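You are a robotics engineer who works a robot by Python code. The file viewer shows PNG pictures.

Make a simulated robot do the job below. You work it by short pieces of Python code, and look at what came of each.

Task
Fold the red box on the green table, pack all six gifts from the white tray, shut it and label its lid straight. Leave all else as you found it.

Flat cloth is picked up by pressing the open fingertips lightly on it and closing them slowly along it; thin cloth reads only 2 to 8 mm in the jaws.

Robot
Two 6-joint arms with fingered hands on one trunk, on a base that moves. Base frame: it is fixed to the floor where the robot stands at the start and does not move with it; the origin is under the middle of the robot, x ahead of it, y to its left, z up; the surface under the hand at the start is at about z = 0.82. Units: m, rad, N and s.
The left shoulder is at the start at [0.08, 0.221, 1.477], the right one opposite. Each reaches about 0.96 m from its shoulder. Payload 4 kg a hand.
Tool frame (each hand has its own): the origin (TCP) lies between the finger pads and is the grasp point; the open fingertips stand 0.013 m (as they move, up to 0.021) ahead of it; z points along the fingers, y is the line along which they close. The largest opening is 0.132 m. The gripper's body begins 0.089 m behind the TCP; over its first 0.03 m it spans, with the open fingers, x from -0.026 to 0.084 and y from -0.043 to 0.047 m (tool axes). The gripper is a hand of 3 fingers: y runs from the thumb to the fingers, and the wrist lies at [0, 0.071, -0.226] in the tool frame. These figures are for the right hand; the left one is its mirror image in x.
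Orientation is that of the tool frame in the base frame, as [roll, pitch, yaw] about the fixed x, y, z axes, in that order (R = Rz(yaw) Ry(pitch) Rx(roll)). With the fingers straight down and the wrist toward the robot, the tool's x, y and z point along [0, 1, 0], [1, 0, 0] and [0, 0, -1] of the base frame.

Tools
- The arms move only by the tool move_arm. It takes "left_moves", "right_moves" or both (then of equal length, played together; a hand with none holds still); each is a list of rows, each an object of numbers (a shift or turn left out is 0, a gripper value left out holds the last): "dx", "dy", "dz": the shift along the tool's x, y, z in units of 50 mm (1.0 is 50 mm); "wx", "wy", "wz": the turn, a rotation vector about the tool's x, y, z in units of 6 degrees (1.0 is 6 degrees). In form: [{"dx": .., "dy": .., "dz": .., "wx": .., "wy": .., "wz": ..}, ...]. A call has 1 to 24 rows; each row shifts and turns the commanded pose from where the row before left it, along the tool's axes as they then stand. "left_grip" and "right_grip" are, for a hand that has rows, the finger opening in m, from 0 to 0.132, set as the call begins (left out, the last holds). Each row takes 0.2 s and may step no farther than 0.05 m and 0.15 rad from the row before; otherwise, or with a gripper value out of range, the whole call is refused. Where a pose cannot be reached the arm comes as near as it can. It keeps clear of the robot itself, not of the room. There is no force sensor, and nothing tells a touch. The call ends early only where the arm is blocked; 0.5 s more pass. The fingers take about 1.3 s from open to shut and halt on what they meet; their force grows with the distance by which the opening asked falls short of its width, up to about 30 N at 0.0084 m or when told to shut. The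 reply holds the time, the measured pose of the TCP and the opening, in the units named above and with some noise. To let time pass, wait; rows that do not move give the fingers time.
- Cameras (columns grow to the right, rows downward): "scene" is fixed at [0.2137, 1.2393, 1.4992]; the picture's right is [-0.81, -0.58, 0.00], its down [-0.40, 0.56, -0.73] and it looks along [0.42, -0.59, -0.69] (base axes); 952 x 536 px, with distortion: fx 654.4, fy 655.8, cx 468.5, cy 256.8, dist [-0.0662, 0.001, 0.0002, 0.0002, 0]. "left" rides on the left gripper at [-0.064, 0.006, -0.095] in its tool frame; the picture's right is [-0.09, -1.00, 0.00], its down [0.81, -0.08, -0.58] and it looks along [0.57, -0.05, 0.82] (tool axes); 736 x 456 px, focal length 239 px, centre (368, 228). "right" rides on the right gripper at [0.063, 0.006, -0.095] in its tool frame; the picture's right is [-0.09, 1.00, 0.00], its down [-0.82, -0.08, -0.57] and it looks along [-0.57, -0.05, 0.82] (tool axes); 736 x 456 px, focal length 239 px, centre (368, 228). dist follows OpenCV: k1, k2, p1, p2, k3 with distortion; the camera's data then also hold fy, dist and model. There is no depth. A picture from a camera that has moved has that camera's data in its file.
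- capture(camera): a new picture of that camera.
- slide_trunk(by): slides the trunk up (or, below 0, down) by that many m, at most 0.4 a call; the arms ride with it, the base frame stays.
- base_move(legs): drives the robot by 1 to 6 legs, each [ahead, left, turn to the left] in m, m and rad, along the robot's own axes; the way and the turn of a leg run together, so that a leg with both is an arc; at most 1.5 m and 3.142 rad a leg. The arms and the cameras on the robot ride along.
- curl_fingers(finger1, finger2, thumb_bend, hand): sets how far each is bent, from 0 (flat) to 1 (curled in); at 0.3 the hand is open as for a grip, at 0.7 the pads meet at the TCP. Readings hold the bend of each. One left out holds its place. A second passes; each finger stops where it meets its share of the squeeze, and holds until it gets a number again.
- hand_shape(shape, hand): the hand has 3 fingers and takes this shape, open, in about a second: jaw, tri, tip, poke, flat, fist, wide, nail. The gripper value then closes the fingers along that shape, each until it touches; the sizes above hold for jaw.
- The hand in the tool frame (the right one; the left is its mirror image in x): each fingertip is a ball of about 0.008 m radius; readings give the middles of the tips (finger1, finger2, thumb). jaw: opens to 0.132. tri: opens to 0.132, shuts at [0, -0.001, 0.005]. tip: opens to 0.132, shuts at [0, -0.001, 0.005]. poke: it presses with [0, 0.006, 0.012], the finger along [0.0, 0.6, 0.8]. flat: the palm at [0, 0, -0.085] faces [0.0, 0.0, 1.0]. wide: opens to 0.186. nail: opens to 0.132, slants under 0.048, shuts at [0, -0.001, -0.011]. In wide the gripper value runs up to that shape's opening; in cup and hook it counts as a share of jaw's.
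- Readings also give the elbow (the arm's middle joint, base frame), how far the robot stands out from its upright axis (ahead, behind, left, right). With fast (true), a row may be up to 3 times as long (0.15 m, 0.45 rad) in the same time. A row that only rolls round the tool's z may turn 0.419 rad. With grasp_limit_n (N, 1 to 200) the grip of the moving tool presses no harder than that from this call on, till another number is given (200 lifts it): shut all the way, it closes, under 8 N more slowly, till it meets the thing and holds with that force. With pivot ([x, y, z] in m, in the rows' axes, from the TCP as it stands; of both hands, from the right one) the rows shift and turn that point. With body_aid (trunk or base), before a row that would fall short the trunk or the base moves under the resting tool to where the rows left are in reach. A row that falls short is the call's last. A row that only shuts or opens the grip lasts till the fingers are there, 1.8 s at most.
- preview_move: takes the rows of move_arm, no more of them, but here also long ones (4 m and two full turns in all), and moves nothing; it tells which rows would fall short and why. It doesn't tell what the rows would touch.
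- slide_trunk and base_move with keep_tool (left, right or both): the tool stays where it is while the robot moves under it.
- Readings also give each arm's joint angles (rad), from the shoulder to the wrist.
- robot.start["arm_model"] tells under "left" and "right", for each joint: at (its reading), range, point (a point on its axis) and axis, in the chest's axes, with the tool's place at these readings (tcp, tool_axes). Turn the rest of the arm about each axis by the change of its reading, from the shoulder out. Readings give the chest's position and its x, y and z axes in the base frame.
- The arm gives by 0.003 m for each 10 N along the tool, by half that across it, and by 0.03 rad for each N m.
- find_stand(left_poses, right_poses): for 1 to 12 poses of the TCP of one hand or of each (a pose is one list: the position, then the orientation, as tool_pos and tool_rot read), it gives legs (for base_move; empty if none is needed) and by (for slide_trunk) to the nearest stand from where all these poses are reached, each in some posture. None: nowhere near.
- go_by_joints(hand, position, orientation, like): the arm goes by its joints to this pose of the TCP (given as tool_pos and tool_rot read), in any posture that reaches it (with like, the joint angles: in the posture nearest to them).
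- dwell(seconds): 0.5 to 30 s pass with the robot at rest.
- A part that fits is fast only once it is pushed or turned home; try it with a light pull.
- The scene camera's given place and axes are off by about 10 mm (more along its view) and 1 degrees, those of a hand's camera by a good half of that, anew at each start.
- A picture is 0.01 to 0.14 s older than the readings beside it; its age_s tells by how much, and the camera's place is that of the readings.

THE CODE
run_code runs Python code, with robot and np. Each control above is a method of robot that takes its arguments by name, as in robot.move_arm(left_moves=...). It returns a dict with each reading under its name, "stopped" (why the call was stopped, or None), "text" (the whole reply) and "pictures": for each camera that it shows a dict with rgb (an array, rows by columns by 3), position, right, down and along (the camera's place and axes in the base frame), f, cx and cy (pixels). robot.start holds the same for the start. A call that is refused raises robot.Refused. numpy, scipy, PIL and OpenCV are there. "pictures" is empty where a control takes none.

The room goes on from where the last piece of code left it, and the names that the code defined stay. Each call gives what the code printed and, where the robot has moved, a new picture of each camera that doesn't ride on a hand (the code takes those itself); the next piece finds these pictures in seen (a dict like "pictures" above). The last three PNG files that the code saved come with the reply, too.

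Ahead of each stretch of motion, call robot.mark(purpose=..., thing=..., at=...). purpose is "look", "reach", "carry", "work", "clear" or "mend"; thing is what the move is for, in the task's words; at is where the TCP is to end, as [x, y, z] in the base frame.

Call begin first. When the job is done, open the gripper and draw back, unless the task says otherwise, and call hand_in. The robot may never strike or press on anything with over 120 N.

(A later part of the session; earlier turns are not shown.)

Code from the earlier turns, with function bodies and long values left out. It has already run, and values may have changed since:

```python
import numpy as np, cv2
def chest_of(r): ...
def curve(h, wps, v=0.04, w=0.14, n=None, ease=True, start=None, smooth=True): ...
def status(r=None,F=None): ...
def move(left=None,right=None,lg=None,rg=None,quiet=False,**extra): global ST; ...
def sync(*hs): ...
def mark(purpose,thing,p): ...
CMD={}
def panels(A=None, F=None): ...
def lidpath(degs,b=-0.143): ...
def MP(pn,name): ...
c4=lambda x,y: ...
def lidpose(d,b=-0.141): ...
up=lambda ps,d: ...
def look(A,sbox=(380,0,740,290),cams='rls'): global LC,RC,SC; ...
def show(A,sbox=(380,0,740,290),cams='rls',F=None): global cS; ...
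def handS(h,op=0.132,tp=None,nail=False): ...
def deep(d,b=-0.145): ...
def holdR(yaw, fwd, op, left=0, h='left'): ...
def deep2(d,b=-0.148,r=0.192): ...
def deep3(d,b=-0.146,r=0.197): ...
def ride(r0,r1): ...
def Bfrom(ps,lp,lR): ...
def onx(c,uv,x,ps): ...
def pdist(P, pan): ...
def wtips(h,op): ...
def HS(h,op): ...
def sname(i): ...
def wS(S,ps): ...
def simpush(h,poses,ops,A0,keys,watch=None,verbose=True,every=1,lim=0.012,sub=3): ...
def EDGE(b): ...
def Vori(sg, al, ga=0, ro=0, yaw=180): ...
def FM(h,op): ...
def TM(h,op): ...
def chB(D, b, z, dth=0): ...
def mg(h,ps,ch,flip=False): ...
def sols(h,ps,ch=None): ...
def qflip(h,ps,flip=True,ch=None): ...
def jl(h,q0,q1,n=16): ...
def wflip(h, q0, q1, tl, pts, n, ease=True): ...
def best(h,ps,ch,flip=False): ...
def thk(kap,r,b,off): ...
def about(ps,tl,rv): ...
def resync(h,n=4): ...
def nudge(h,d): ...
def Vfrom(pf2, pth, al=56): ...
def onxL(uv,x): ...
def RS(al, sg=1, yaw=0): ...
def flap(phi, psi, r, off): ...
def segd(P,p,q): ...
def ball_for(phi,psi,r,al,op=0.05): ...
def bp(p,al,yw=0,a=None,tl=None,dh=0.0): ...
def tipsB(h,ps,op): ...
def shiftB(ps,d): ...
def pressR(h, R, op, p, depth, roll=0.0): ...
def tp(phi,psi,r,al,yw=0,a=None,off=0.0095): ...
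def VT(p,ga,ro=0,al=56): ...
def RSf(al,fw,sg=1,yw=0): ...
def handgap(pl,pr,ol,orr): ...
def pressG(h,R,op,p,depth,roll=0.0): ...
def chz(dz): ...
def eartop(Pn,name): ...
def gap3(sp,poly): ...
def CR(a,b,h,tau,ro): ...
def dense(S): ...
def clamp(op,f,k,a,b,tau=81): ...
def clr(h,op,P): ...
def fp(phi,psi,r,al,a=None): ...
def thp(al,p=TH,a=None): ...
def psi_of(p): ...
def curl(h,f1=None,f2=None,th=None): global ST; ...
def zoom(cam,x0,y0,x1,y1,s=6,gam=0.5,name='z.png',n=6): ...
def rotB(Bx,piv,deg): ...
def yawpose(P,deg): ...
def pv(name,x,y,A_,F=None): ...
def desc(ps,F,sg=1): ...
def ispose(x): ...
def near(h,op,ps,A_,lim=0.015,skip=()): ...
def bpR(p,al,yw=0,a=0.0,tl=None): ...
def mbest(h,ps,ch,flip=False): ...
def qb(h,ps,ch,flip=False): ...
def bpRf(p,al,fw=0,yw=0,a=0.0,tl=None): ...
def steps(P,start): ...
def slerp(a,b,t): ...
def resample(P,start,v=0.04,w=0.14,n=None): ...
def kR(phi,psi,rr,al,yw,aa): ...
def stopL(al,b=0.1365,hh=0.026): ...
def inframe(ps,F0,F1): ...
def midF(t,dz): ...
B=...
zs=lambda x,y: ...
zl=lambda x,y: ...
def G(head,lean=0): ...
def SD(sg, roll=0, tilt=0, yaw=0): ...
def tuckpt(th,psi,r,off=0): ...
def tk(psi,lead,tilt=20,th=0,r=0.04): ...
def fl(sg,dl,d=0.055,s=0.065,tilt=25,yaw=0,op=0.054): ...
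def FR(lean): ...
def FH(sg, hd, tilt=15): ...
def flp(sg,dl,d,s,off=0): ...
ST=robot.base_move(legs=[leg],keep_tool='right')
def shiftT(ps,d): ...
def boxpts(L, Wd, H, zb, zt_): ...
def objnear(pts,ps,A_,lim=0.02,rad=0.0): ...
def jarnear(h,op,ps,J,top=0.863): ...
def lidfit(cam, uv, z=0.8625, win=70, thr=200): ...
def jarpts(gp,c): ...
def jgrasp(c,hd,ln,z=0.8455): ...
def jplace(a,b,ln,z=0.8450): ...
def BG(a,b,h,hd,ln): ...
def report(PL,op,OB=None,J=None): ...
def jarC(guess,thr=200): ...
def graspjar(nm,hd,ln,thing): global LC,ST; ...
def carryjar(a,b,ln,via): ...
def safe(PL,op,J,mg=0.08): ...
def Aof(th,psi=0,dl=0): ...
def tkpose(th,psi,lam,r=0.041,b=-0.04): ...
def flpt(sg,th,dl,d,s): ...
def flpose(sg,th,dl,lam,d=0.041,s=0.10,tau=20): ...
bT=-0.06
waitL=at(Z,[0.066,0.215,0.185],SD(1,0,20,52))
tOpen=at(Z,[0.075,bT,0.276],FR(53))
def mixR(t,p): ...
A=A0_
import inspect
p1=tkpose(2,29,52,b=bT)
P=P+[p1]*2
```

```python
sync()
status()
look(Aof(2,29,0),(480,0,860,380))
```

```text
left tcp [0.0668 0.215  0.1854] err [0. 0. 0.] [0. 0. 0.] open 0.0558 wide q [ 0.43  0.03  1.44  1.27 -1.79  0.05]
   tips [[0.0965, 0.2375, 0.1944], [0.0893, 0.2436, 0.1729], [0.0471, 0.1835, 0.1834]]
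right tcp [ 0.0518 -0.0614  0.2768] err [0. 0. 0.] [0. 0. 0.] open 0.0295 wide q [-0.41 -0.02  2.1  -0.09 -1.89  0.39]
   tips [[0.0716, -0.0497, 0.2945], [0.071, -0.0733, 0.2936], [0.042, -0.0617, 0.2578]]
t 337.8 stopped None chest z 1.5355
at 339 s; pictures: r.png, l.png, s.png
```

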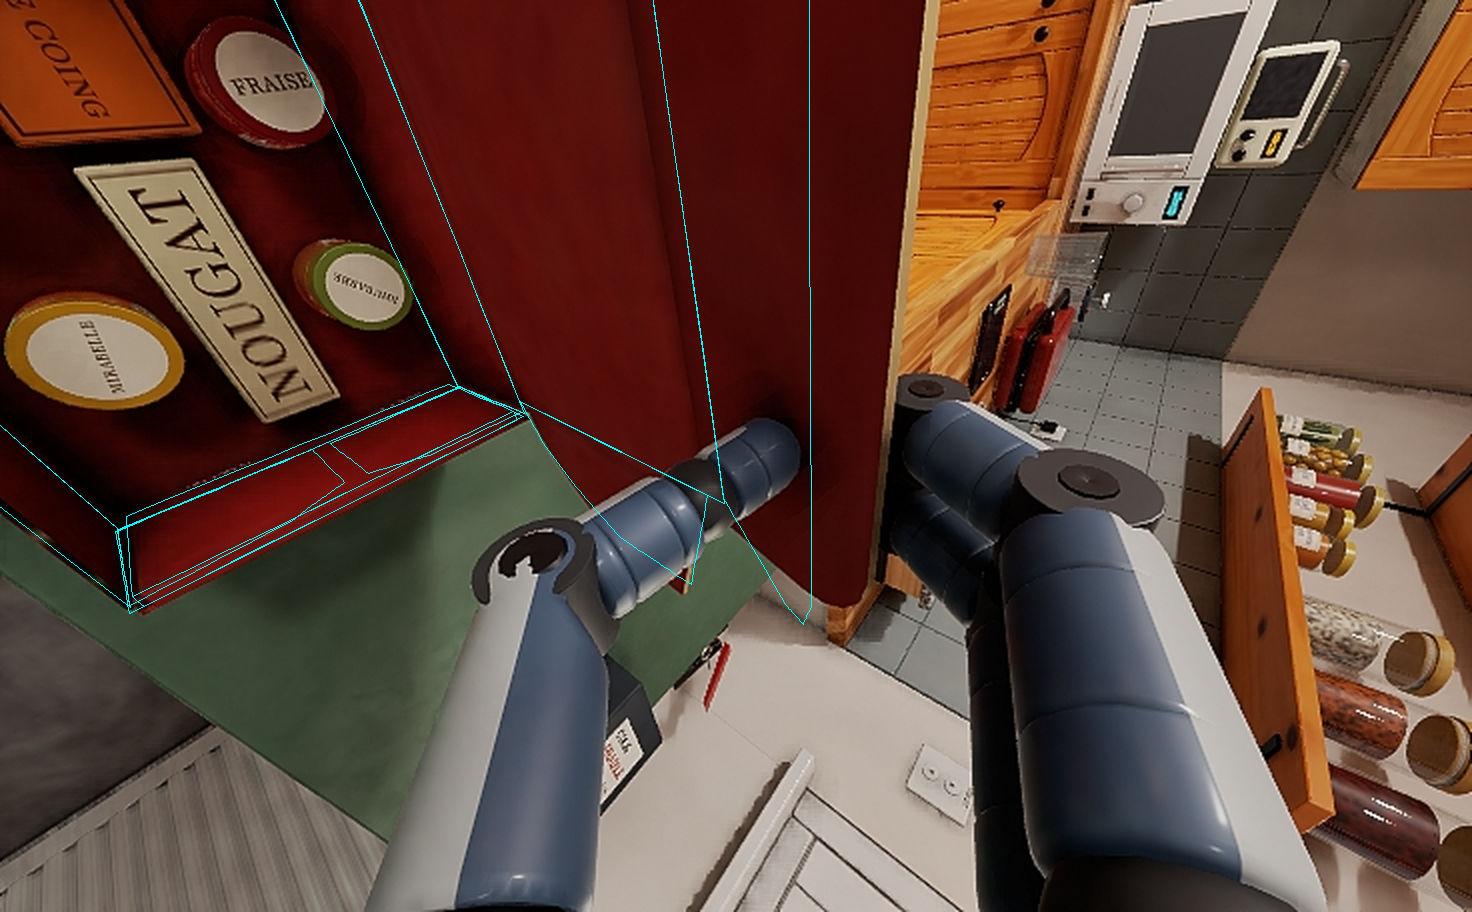

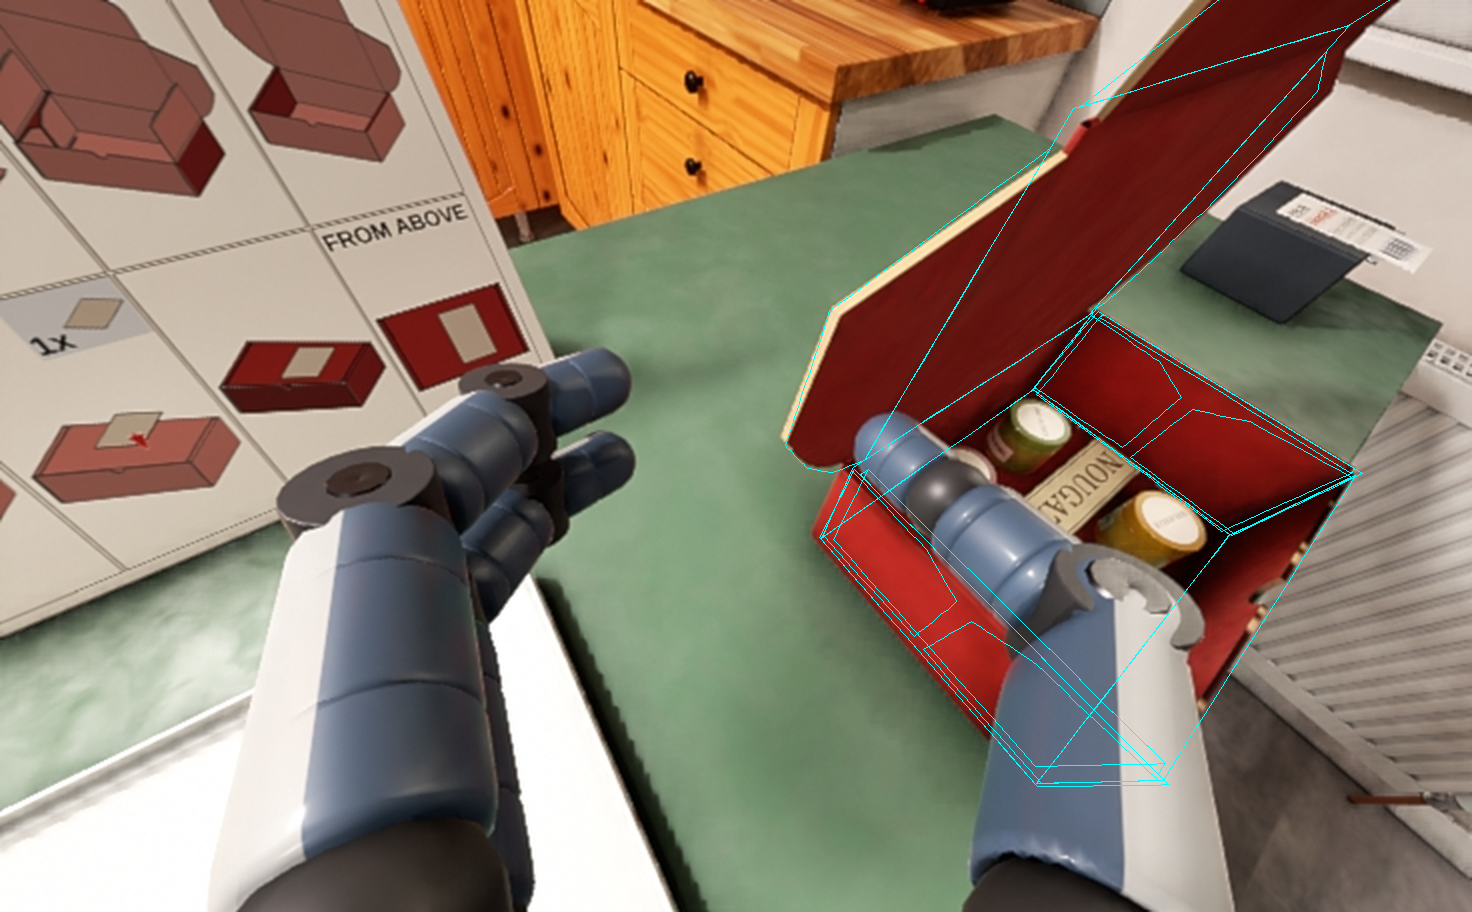

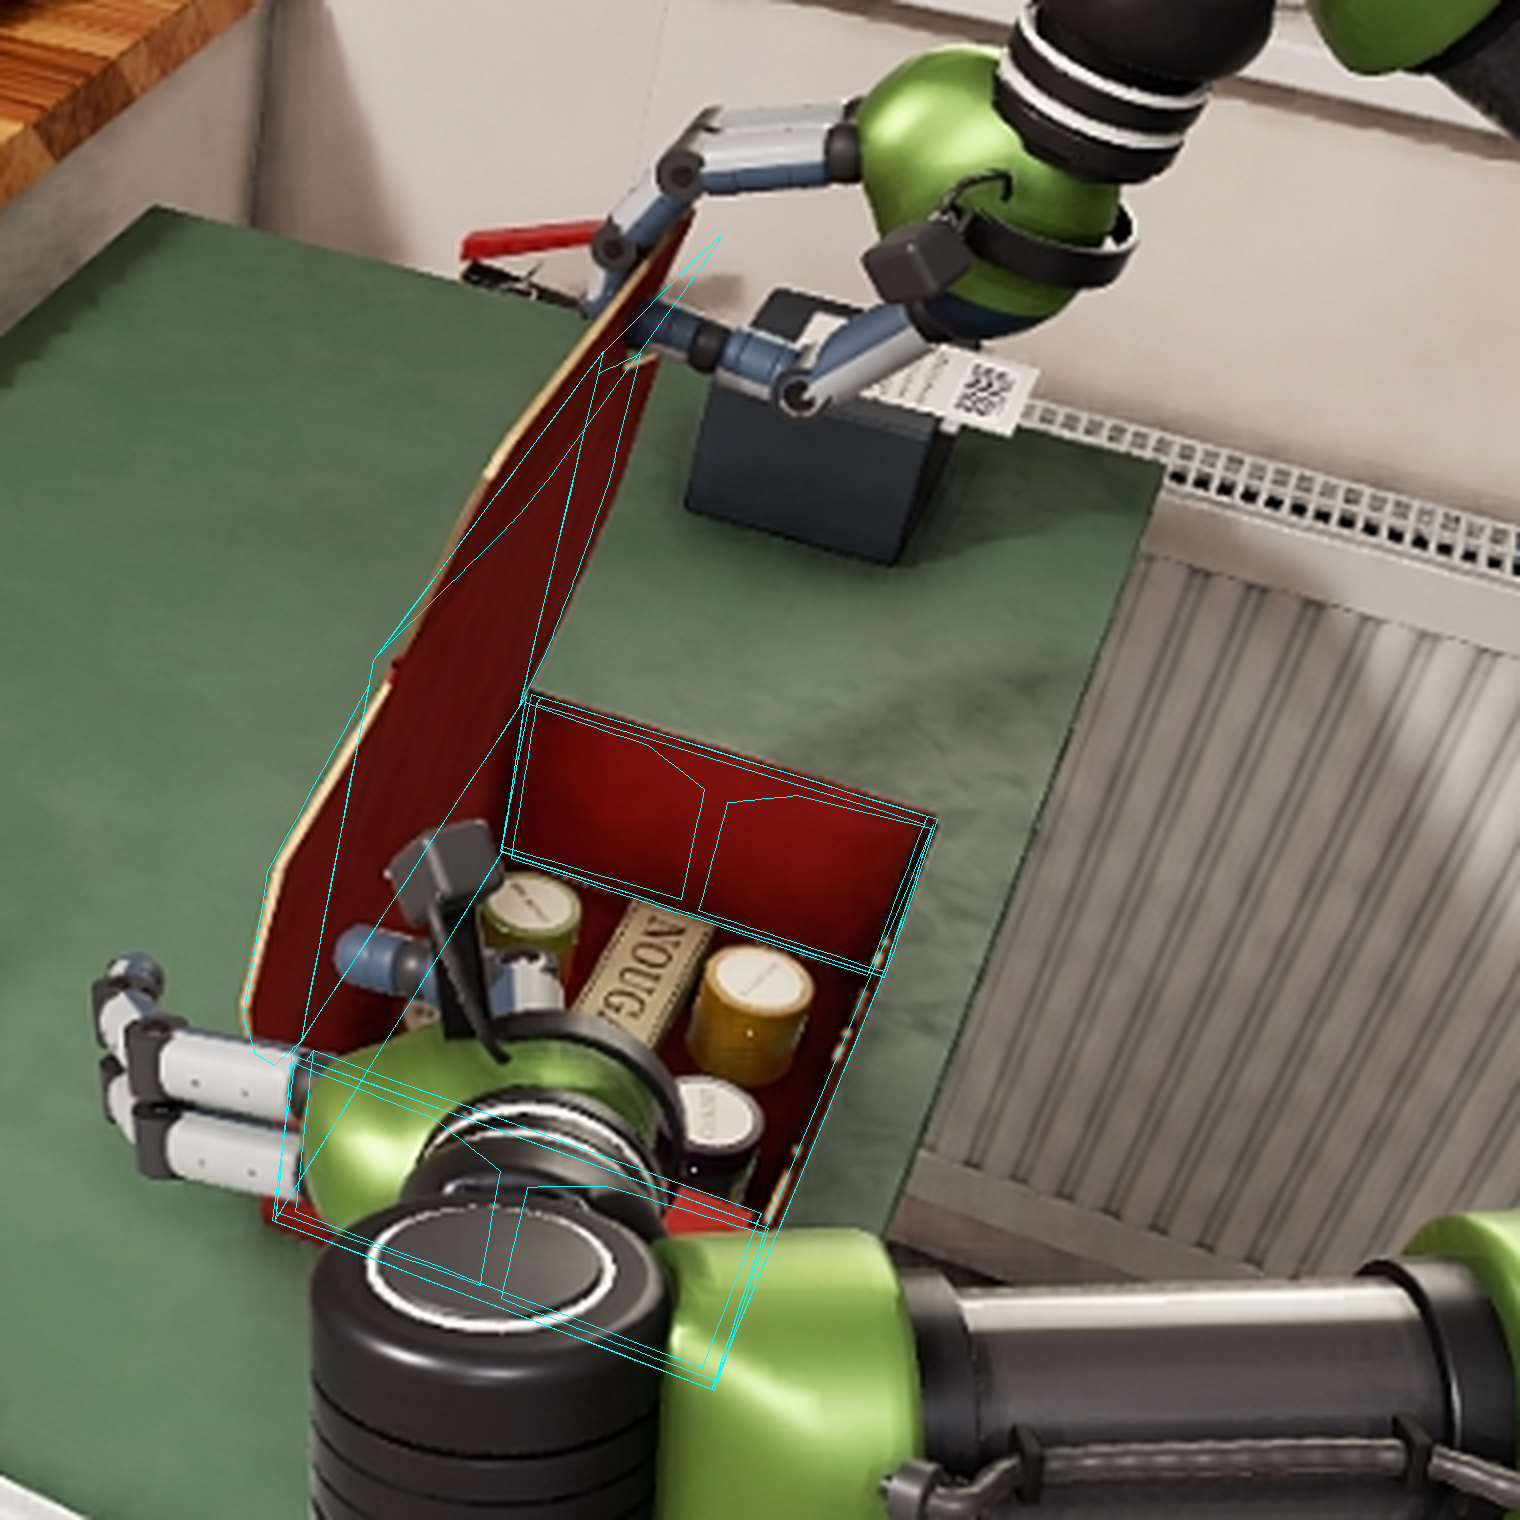

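```python
CMD['right']=p1; CMD['left']=waitL
r=robot.capture(camera='right')
status(r)
print(list(panels(A).keys()) if isinstance(panels(A),dict) else type(panels(A)))
for th,psi in [(4,14),(4,18),(5,14)]:
    print(th,psi)
show(Aof(4.3,15,0),(480,0,860,380))
```

```text
Traceback (most recent call last):
  File "code245", line 3, in <module>
    status(r)
    ~~~~~~^^^
KeyError: 'left_tool_pos'
at 339 s; pictures: none, as the robot has not moved
```

```python
print(r.keys()); print(r['text'][:600])
print(list(panels(A).keys()) if isinstance(panels(A),dict) else type(panels(A)))
show(Aof(4.3,15,0),(480,0,860,380))
```

```text
dict_keys(['stopped', 'text', 'taken', 'pictures'])
taken
['base', 'front', 'back', 'efl', 'efr', 'ekl', 'ekr', 'lid', 'tuck', 'dl', 'sl', 'tl', 'il', 'dr', 'sr', 'tr', 'ir']
at 339 s; pictures: r.png, l.png, s.png
```

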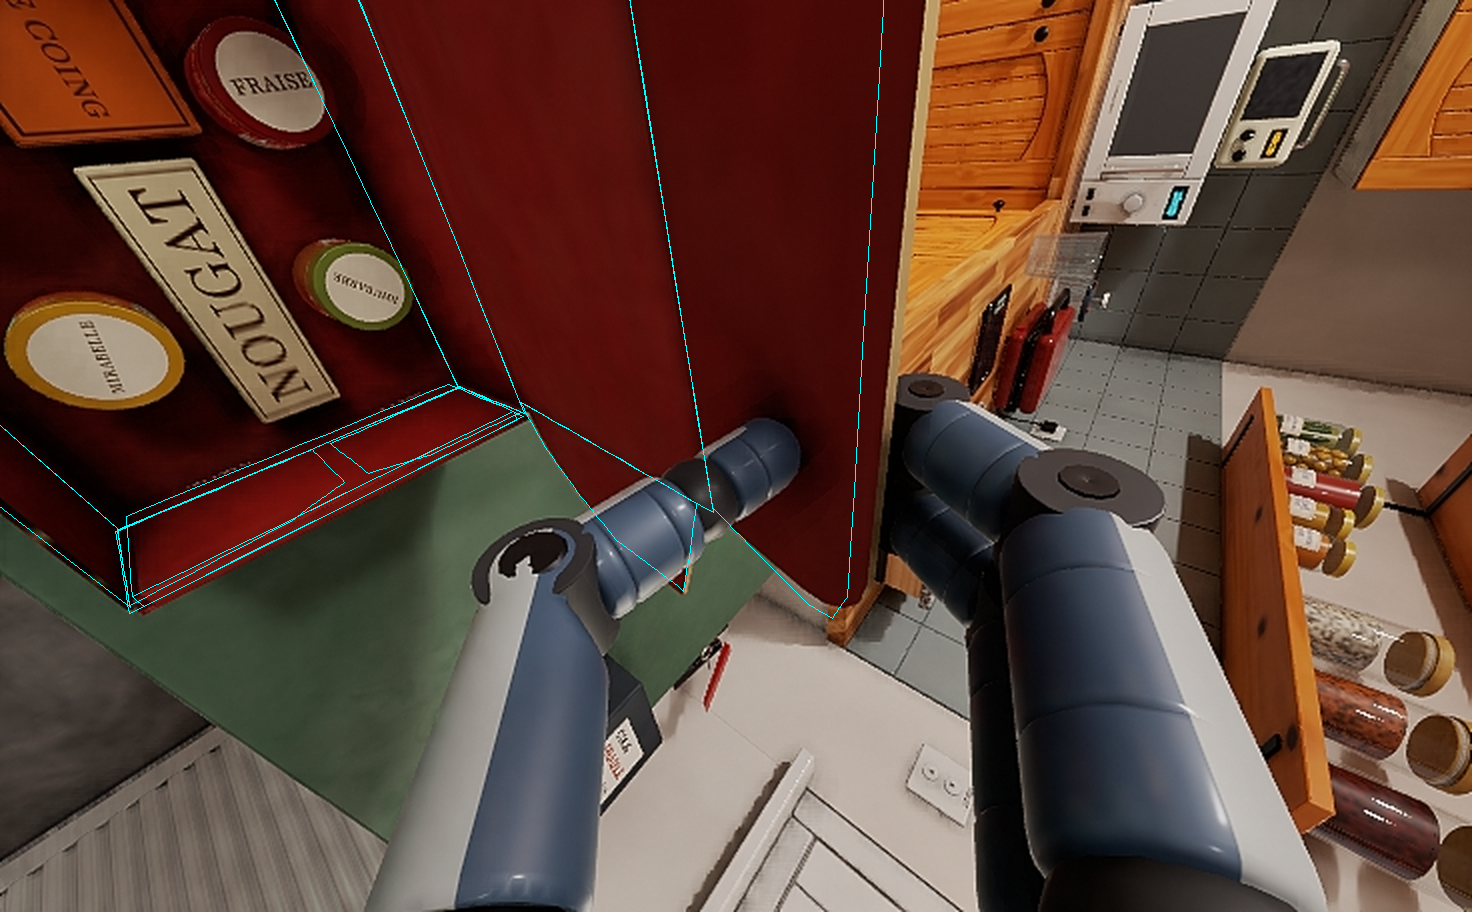

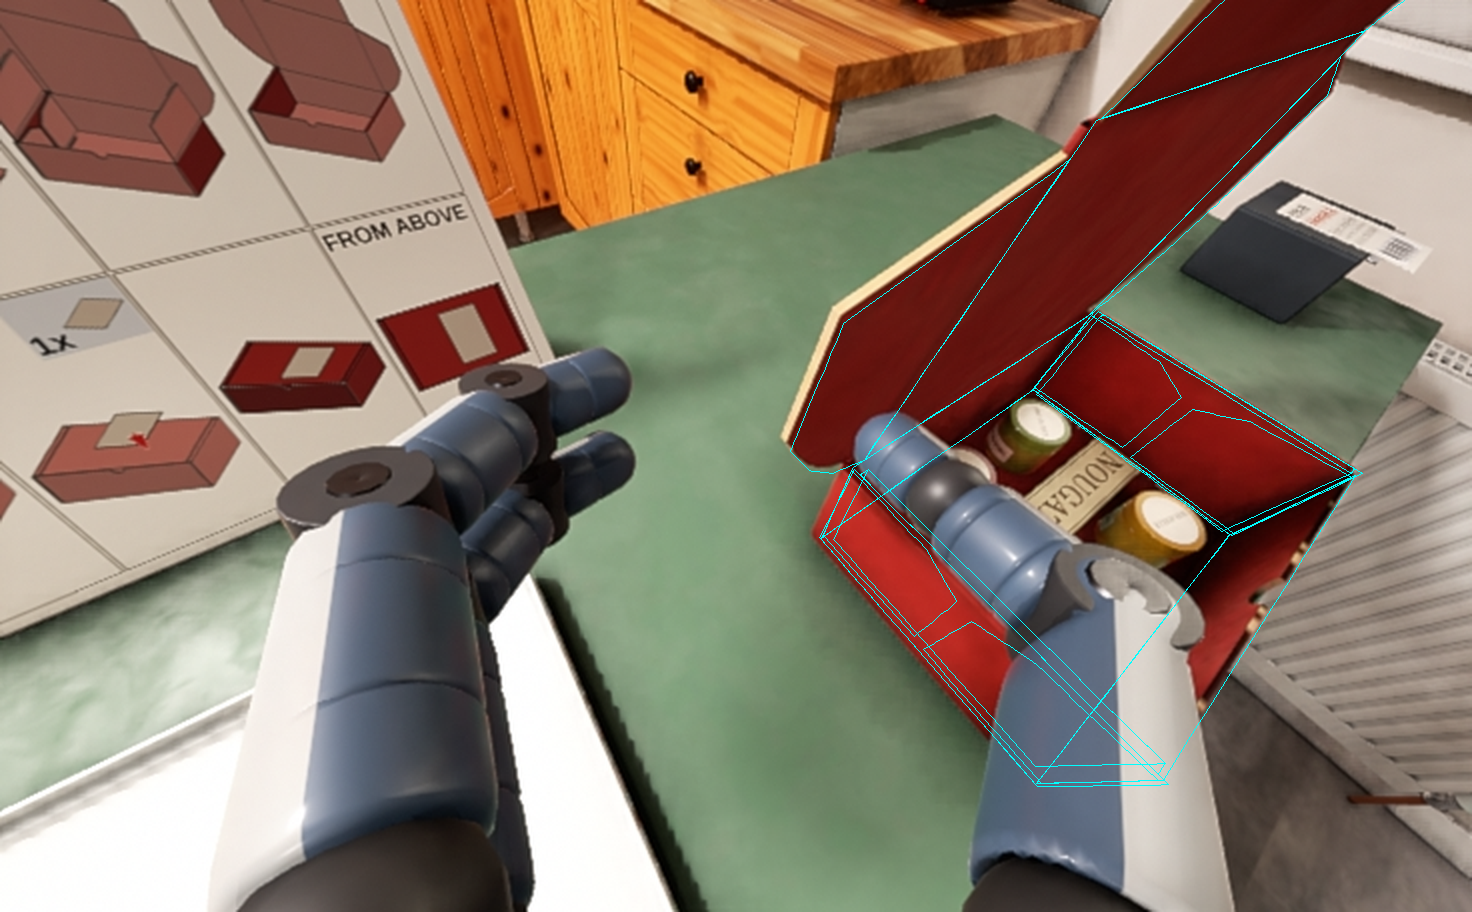

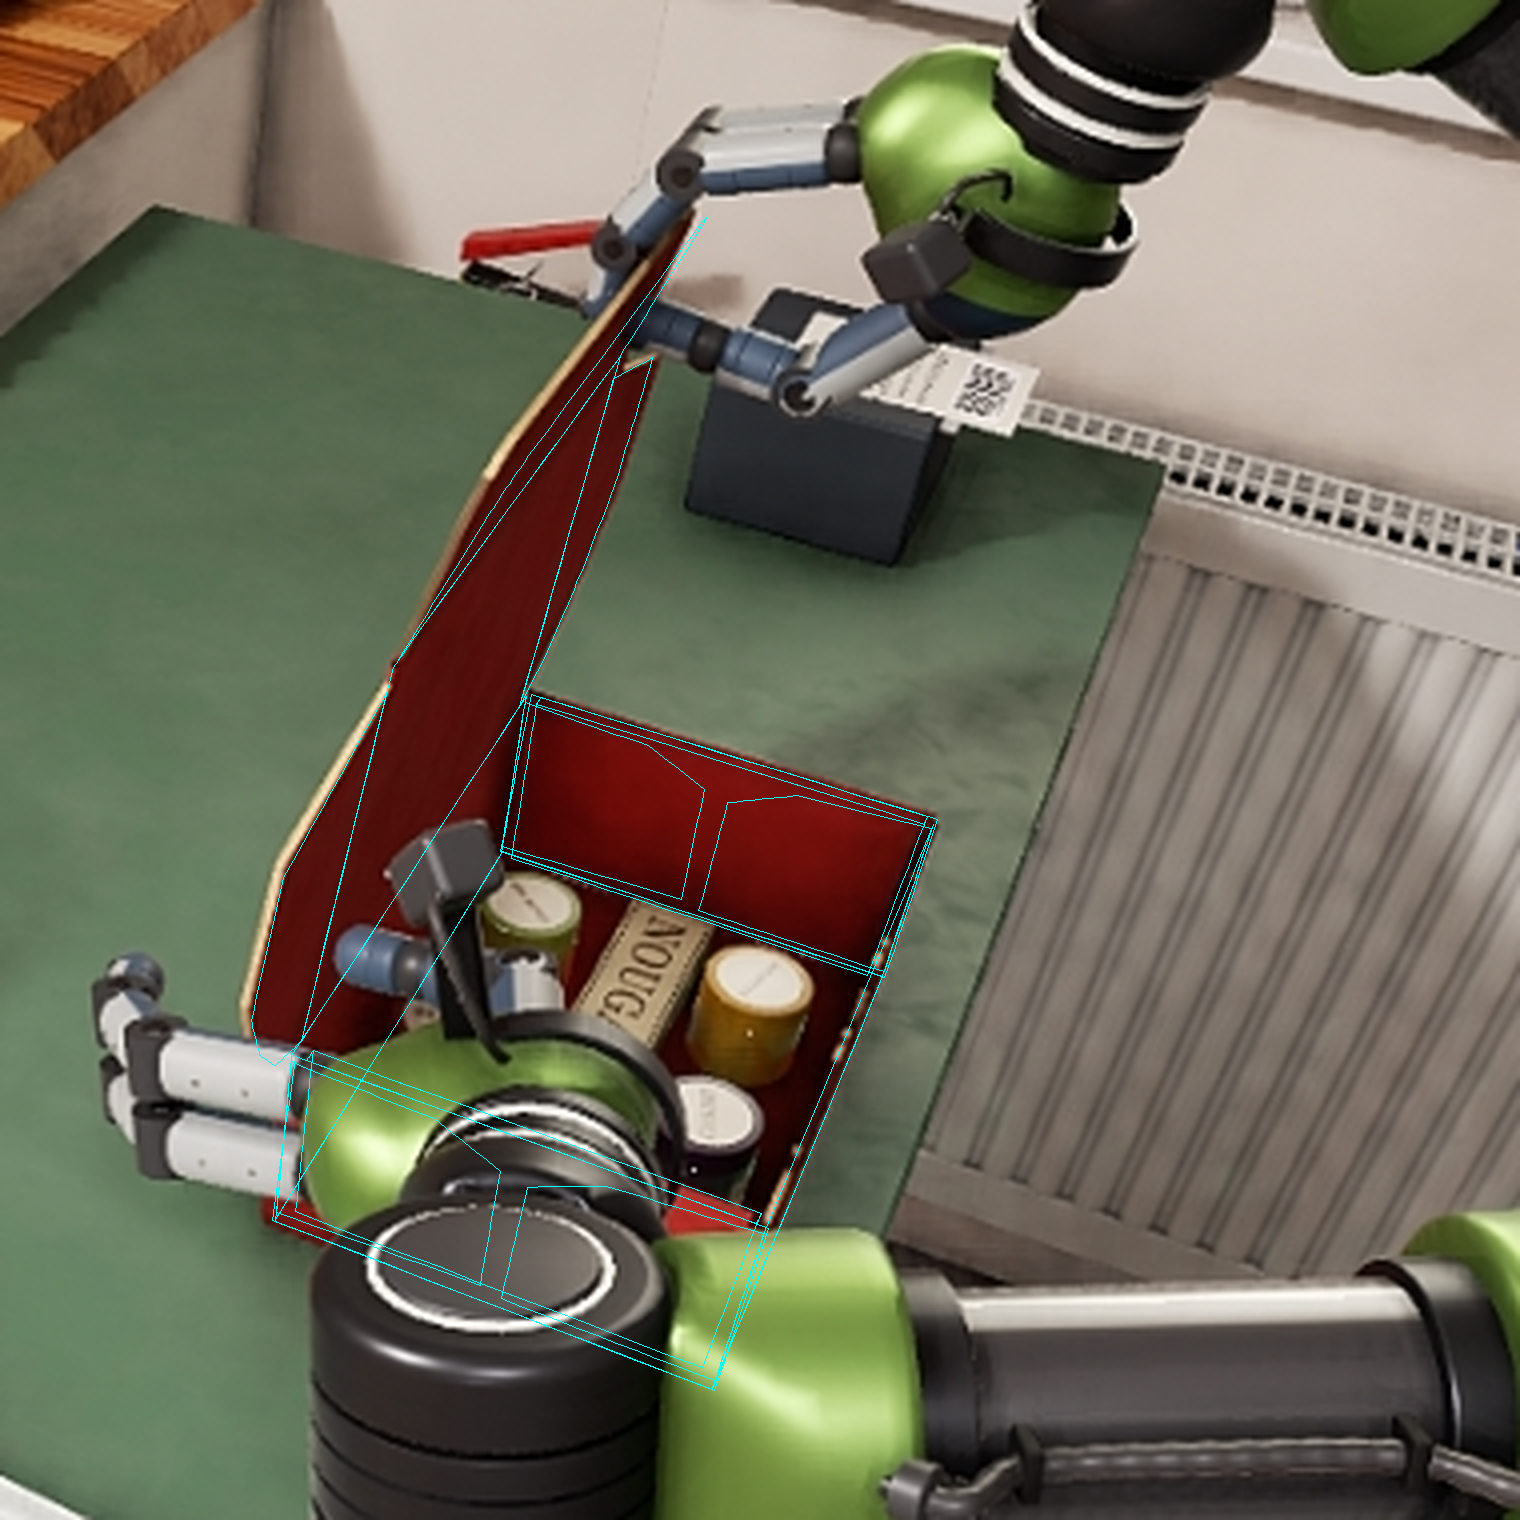

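```python
p2=tkpose(3,52,77,b=bT); p3=tkpose(5,80,90,b=bT); p4=tkpose(8,108,100,b=bT)
mark('work','lid tuck of the red box',p3[0])
P=curve('right',[p2,p3],v=0.012,w=0.09)
print(len(P))
r=move(right=P)
look(Aof(5,80,0),(480,0,860,380))
```

```text
9
left tcp [0.0664 0.2145 0.1856] err [ 0.4 -0.5  0.6] [ 0.2  0.2 -0.2] open 0.0558 wide q [ 0.43  0.03  1.43  1.27 -1.79  0.05]
   tips [[0.0961, 0.237, 0.1947], [0.0889, 0.2431, 0.1731], [0.0466, 0.1831, 0.1835]]
right tcp [ 0.0226 -0.0597  0.2437] err [-2.1  0.3  2.3] [ 0.3 -0.4  0.2] open 0.0092 wide q [-0.61 -0.37  1.94 -0.61 -0.89  0.84]
   tips [[0.0262, -0.0476, 0.2607], [0.0267, -0.0723, 0.2608], [0.0221, -0.0601, 0.2485]]
t 341.7 stopped None chest z 1.5347
at 342 s; pictures: scene, r.png, l.png, s.png
```

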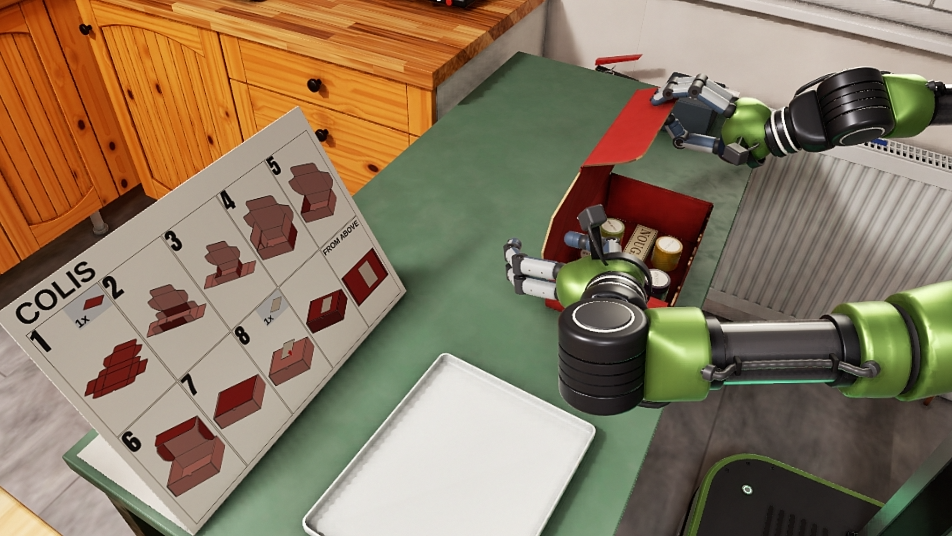

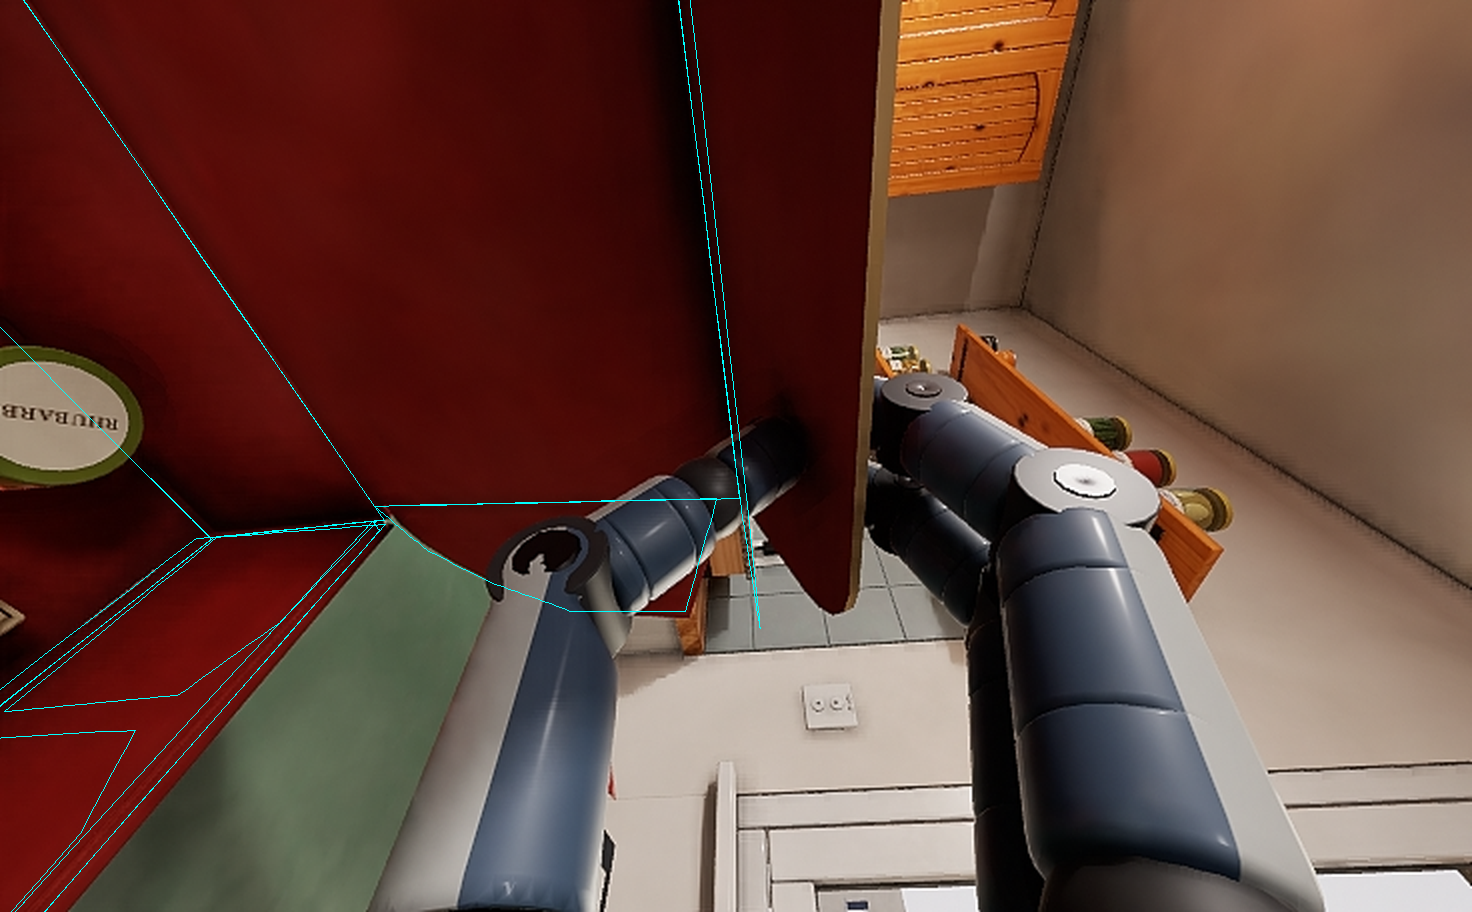

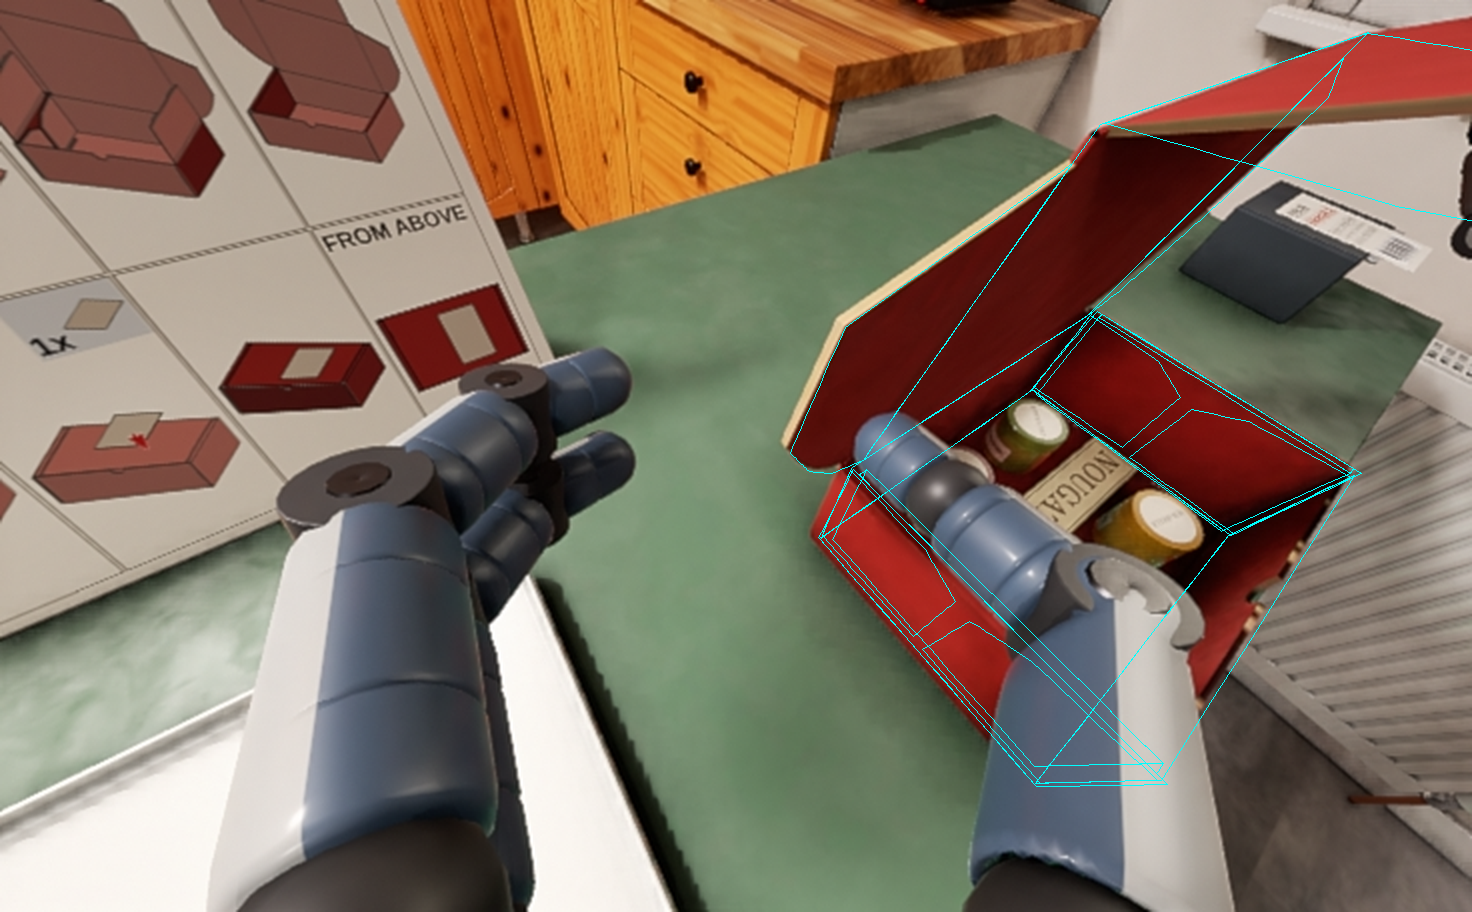

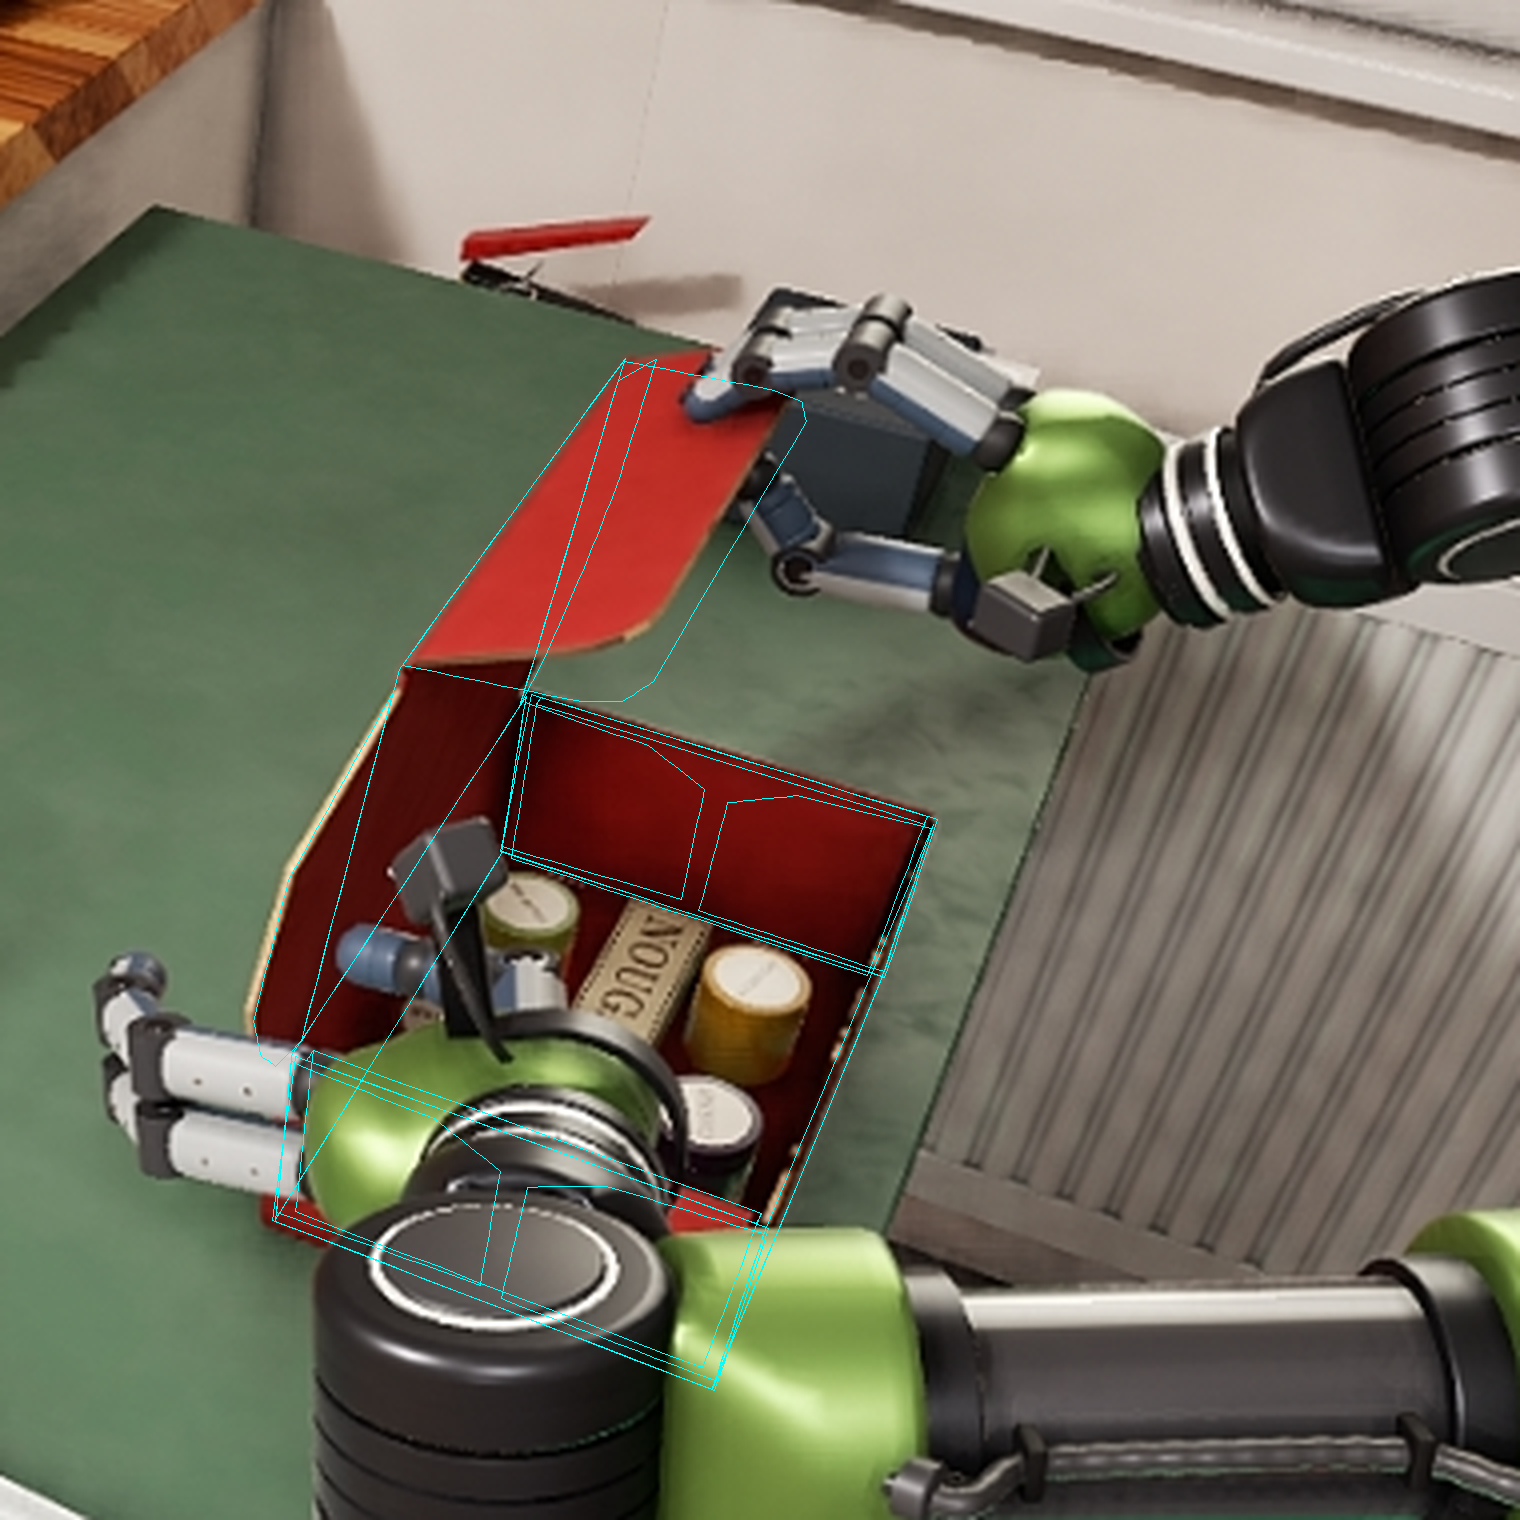

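```python
pn=panels(Aof(5,60,0))
print(pn['tuck'])
show(Aof(5,59,0),(480,0,860,380))
```

```text
(array([[0.5015, 0.401 , 1.0591],
       [0.4518, 0.3966, 1.0823],
       [0.4412, 0.4003, 1.0869],
       [0.435 , 0.4136, 1.0891],
       [0.4121, 0.5922, 1.0891],
       [0.4148, 0.6066, 1.0869],
       [0.4241, 0.6129, 1.0823],
       [0.4733, 0.6212, 1.0591]]), (array([0.4874, 0.5111, 1.0591]), array([[-0.899 , -0.1271, -0.4192],
       [-0.1152,  0.9919, -0.0537],
       [ 0.4226,  0.    , -0.9063]])), array([[ 0.   , -0.111],
       [ 0.055, -0.109],
       [ 0.066, -0.104],
       [ 0.071, -0.09 ],
       [ 0.071,  0.09 ],
       [ 0.066,  0.104],
       [ 0.055,  0.109],
       [ 0.   ,  0.111]]))
at 342 s; pictures: r.png, l.png, s.png
```

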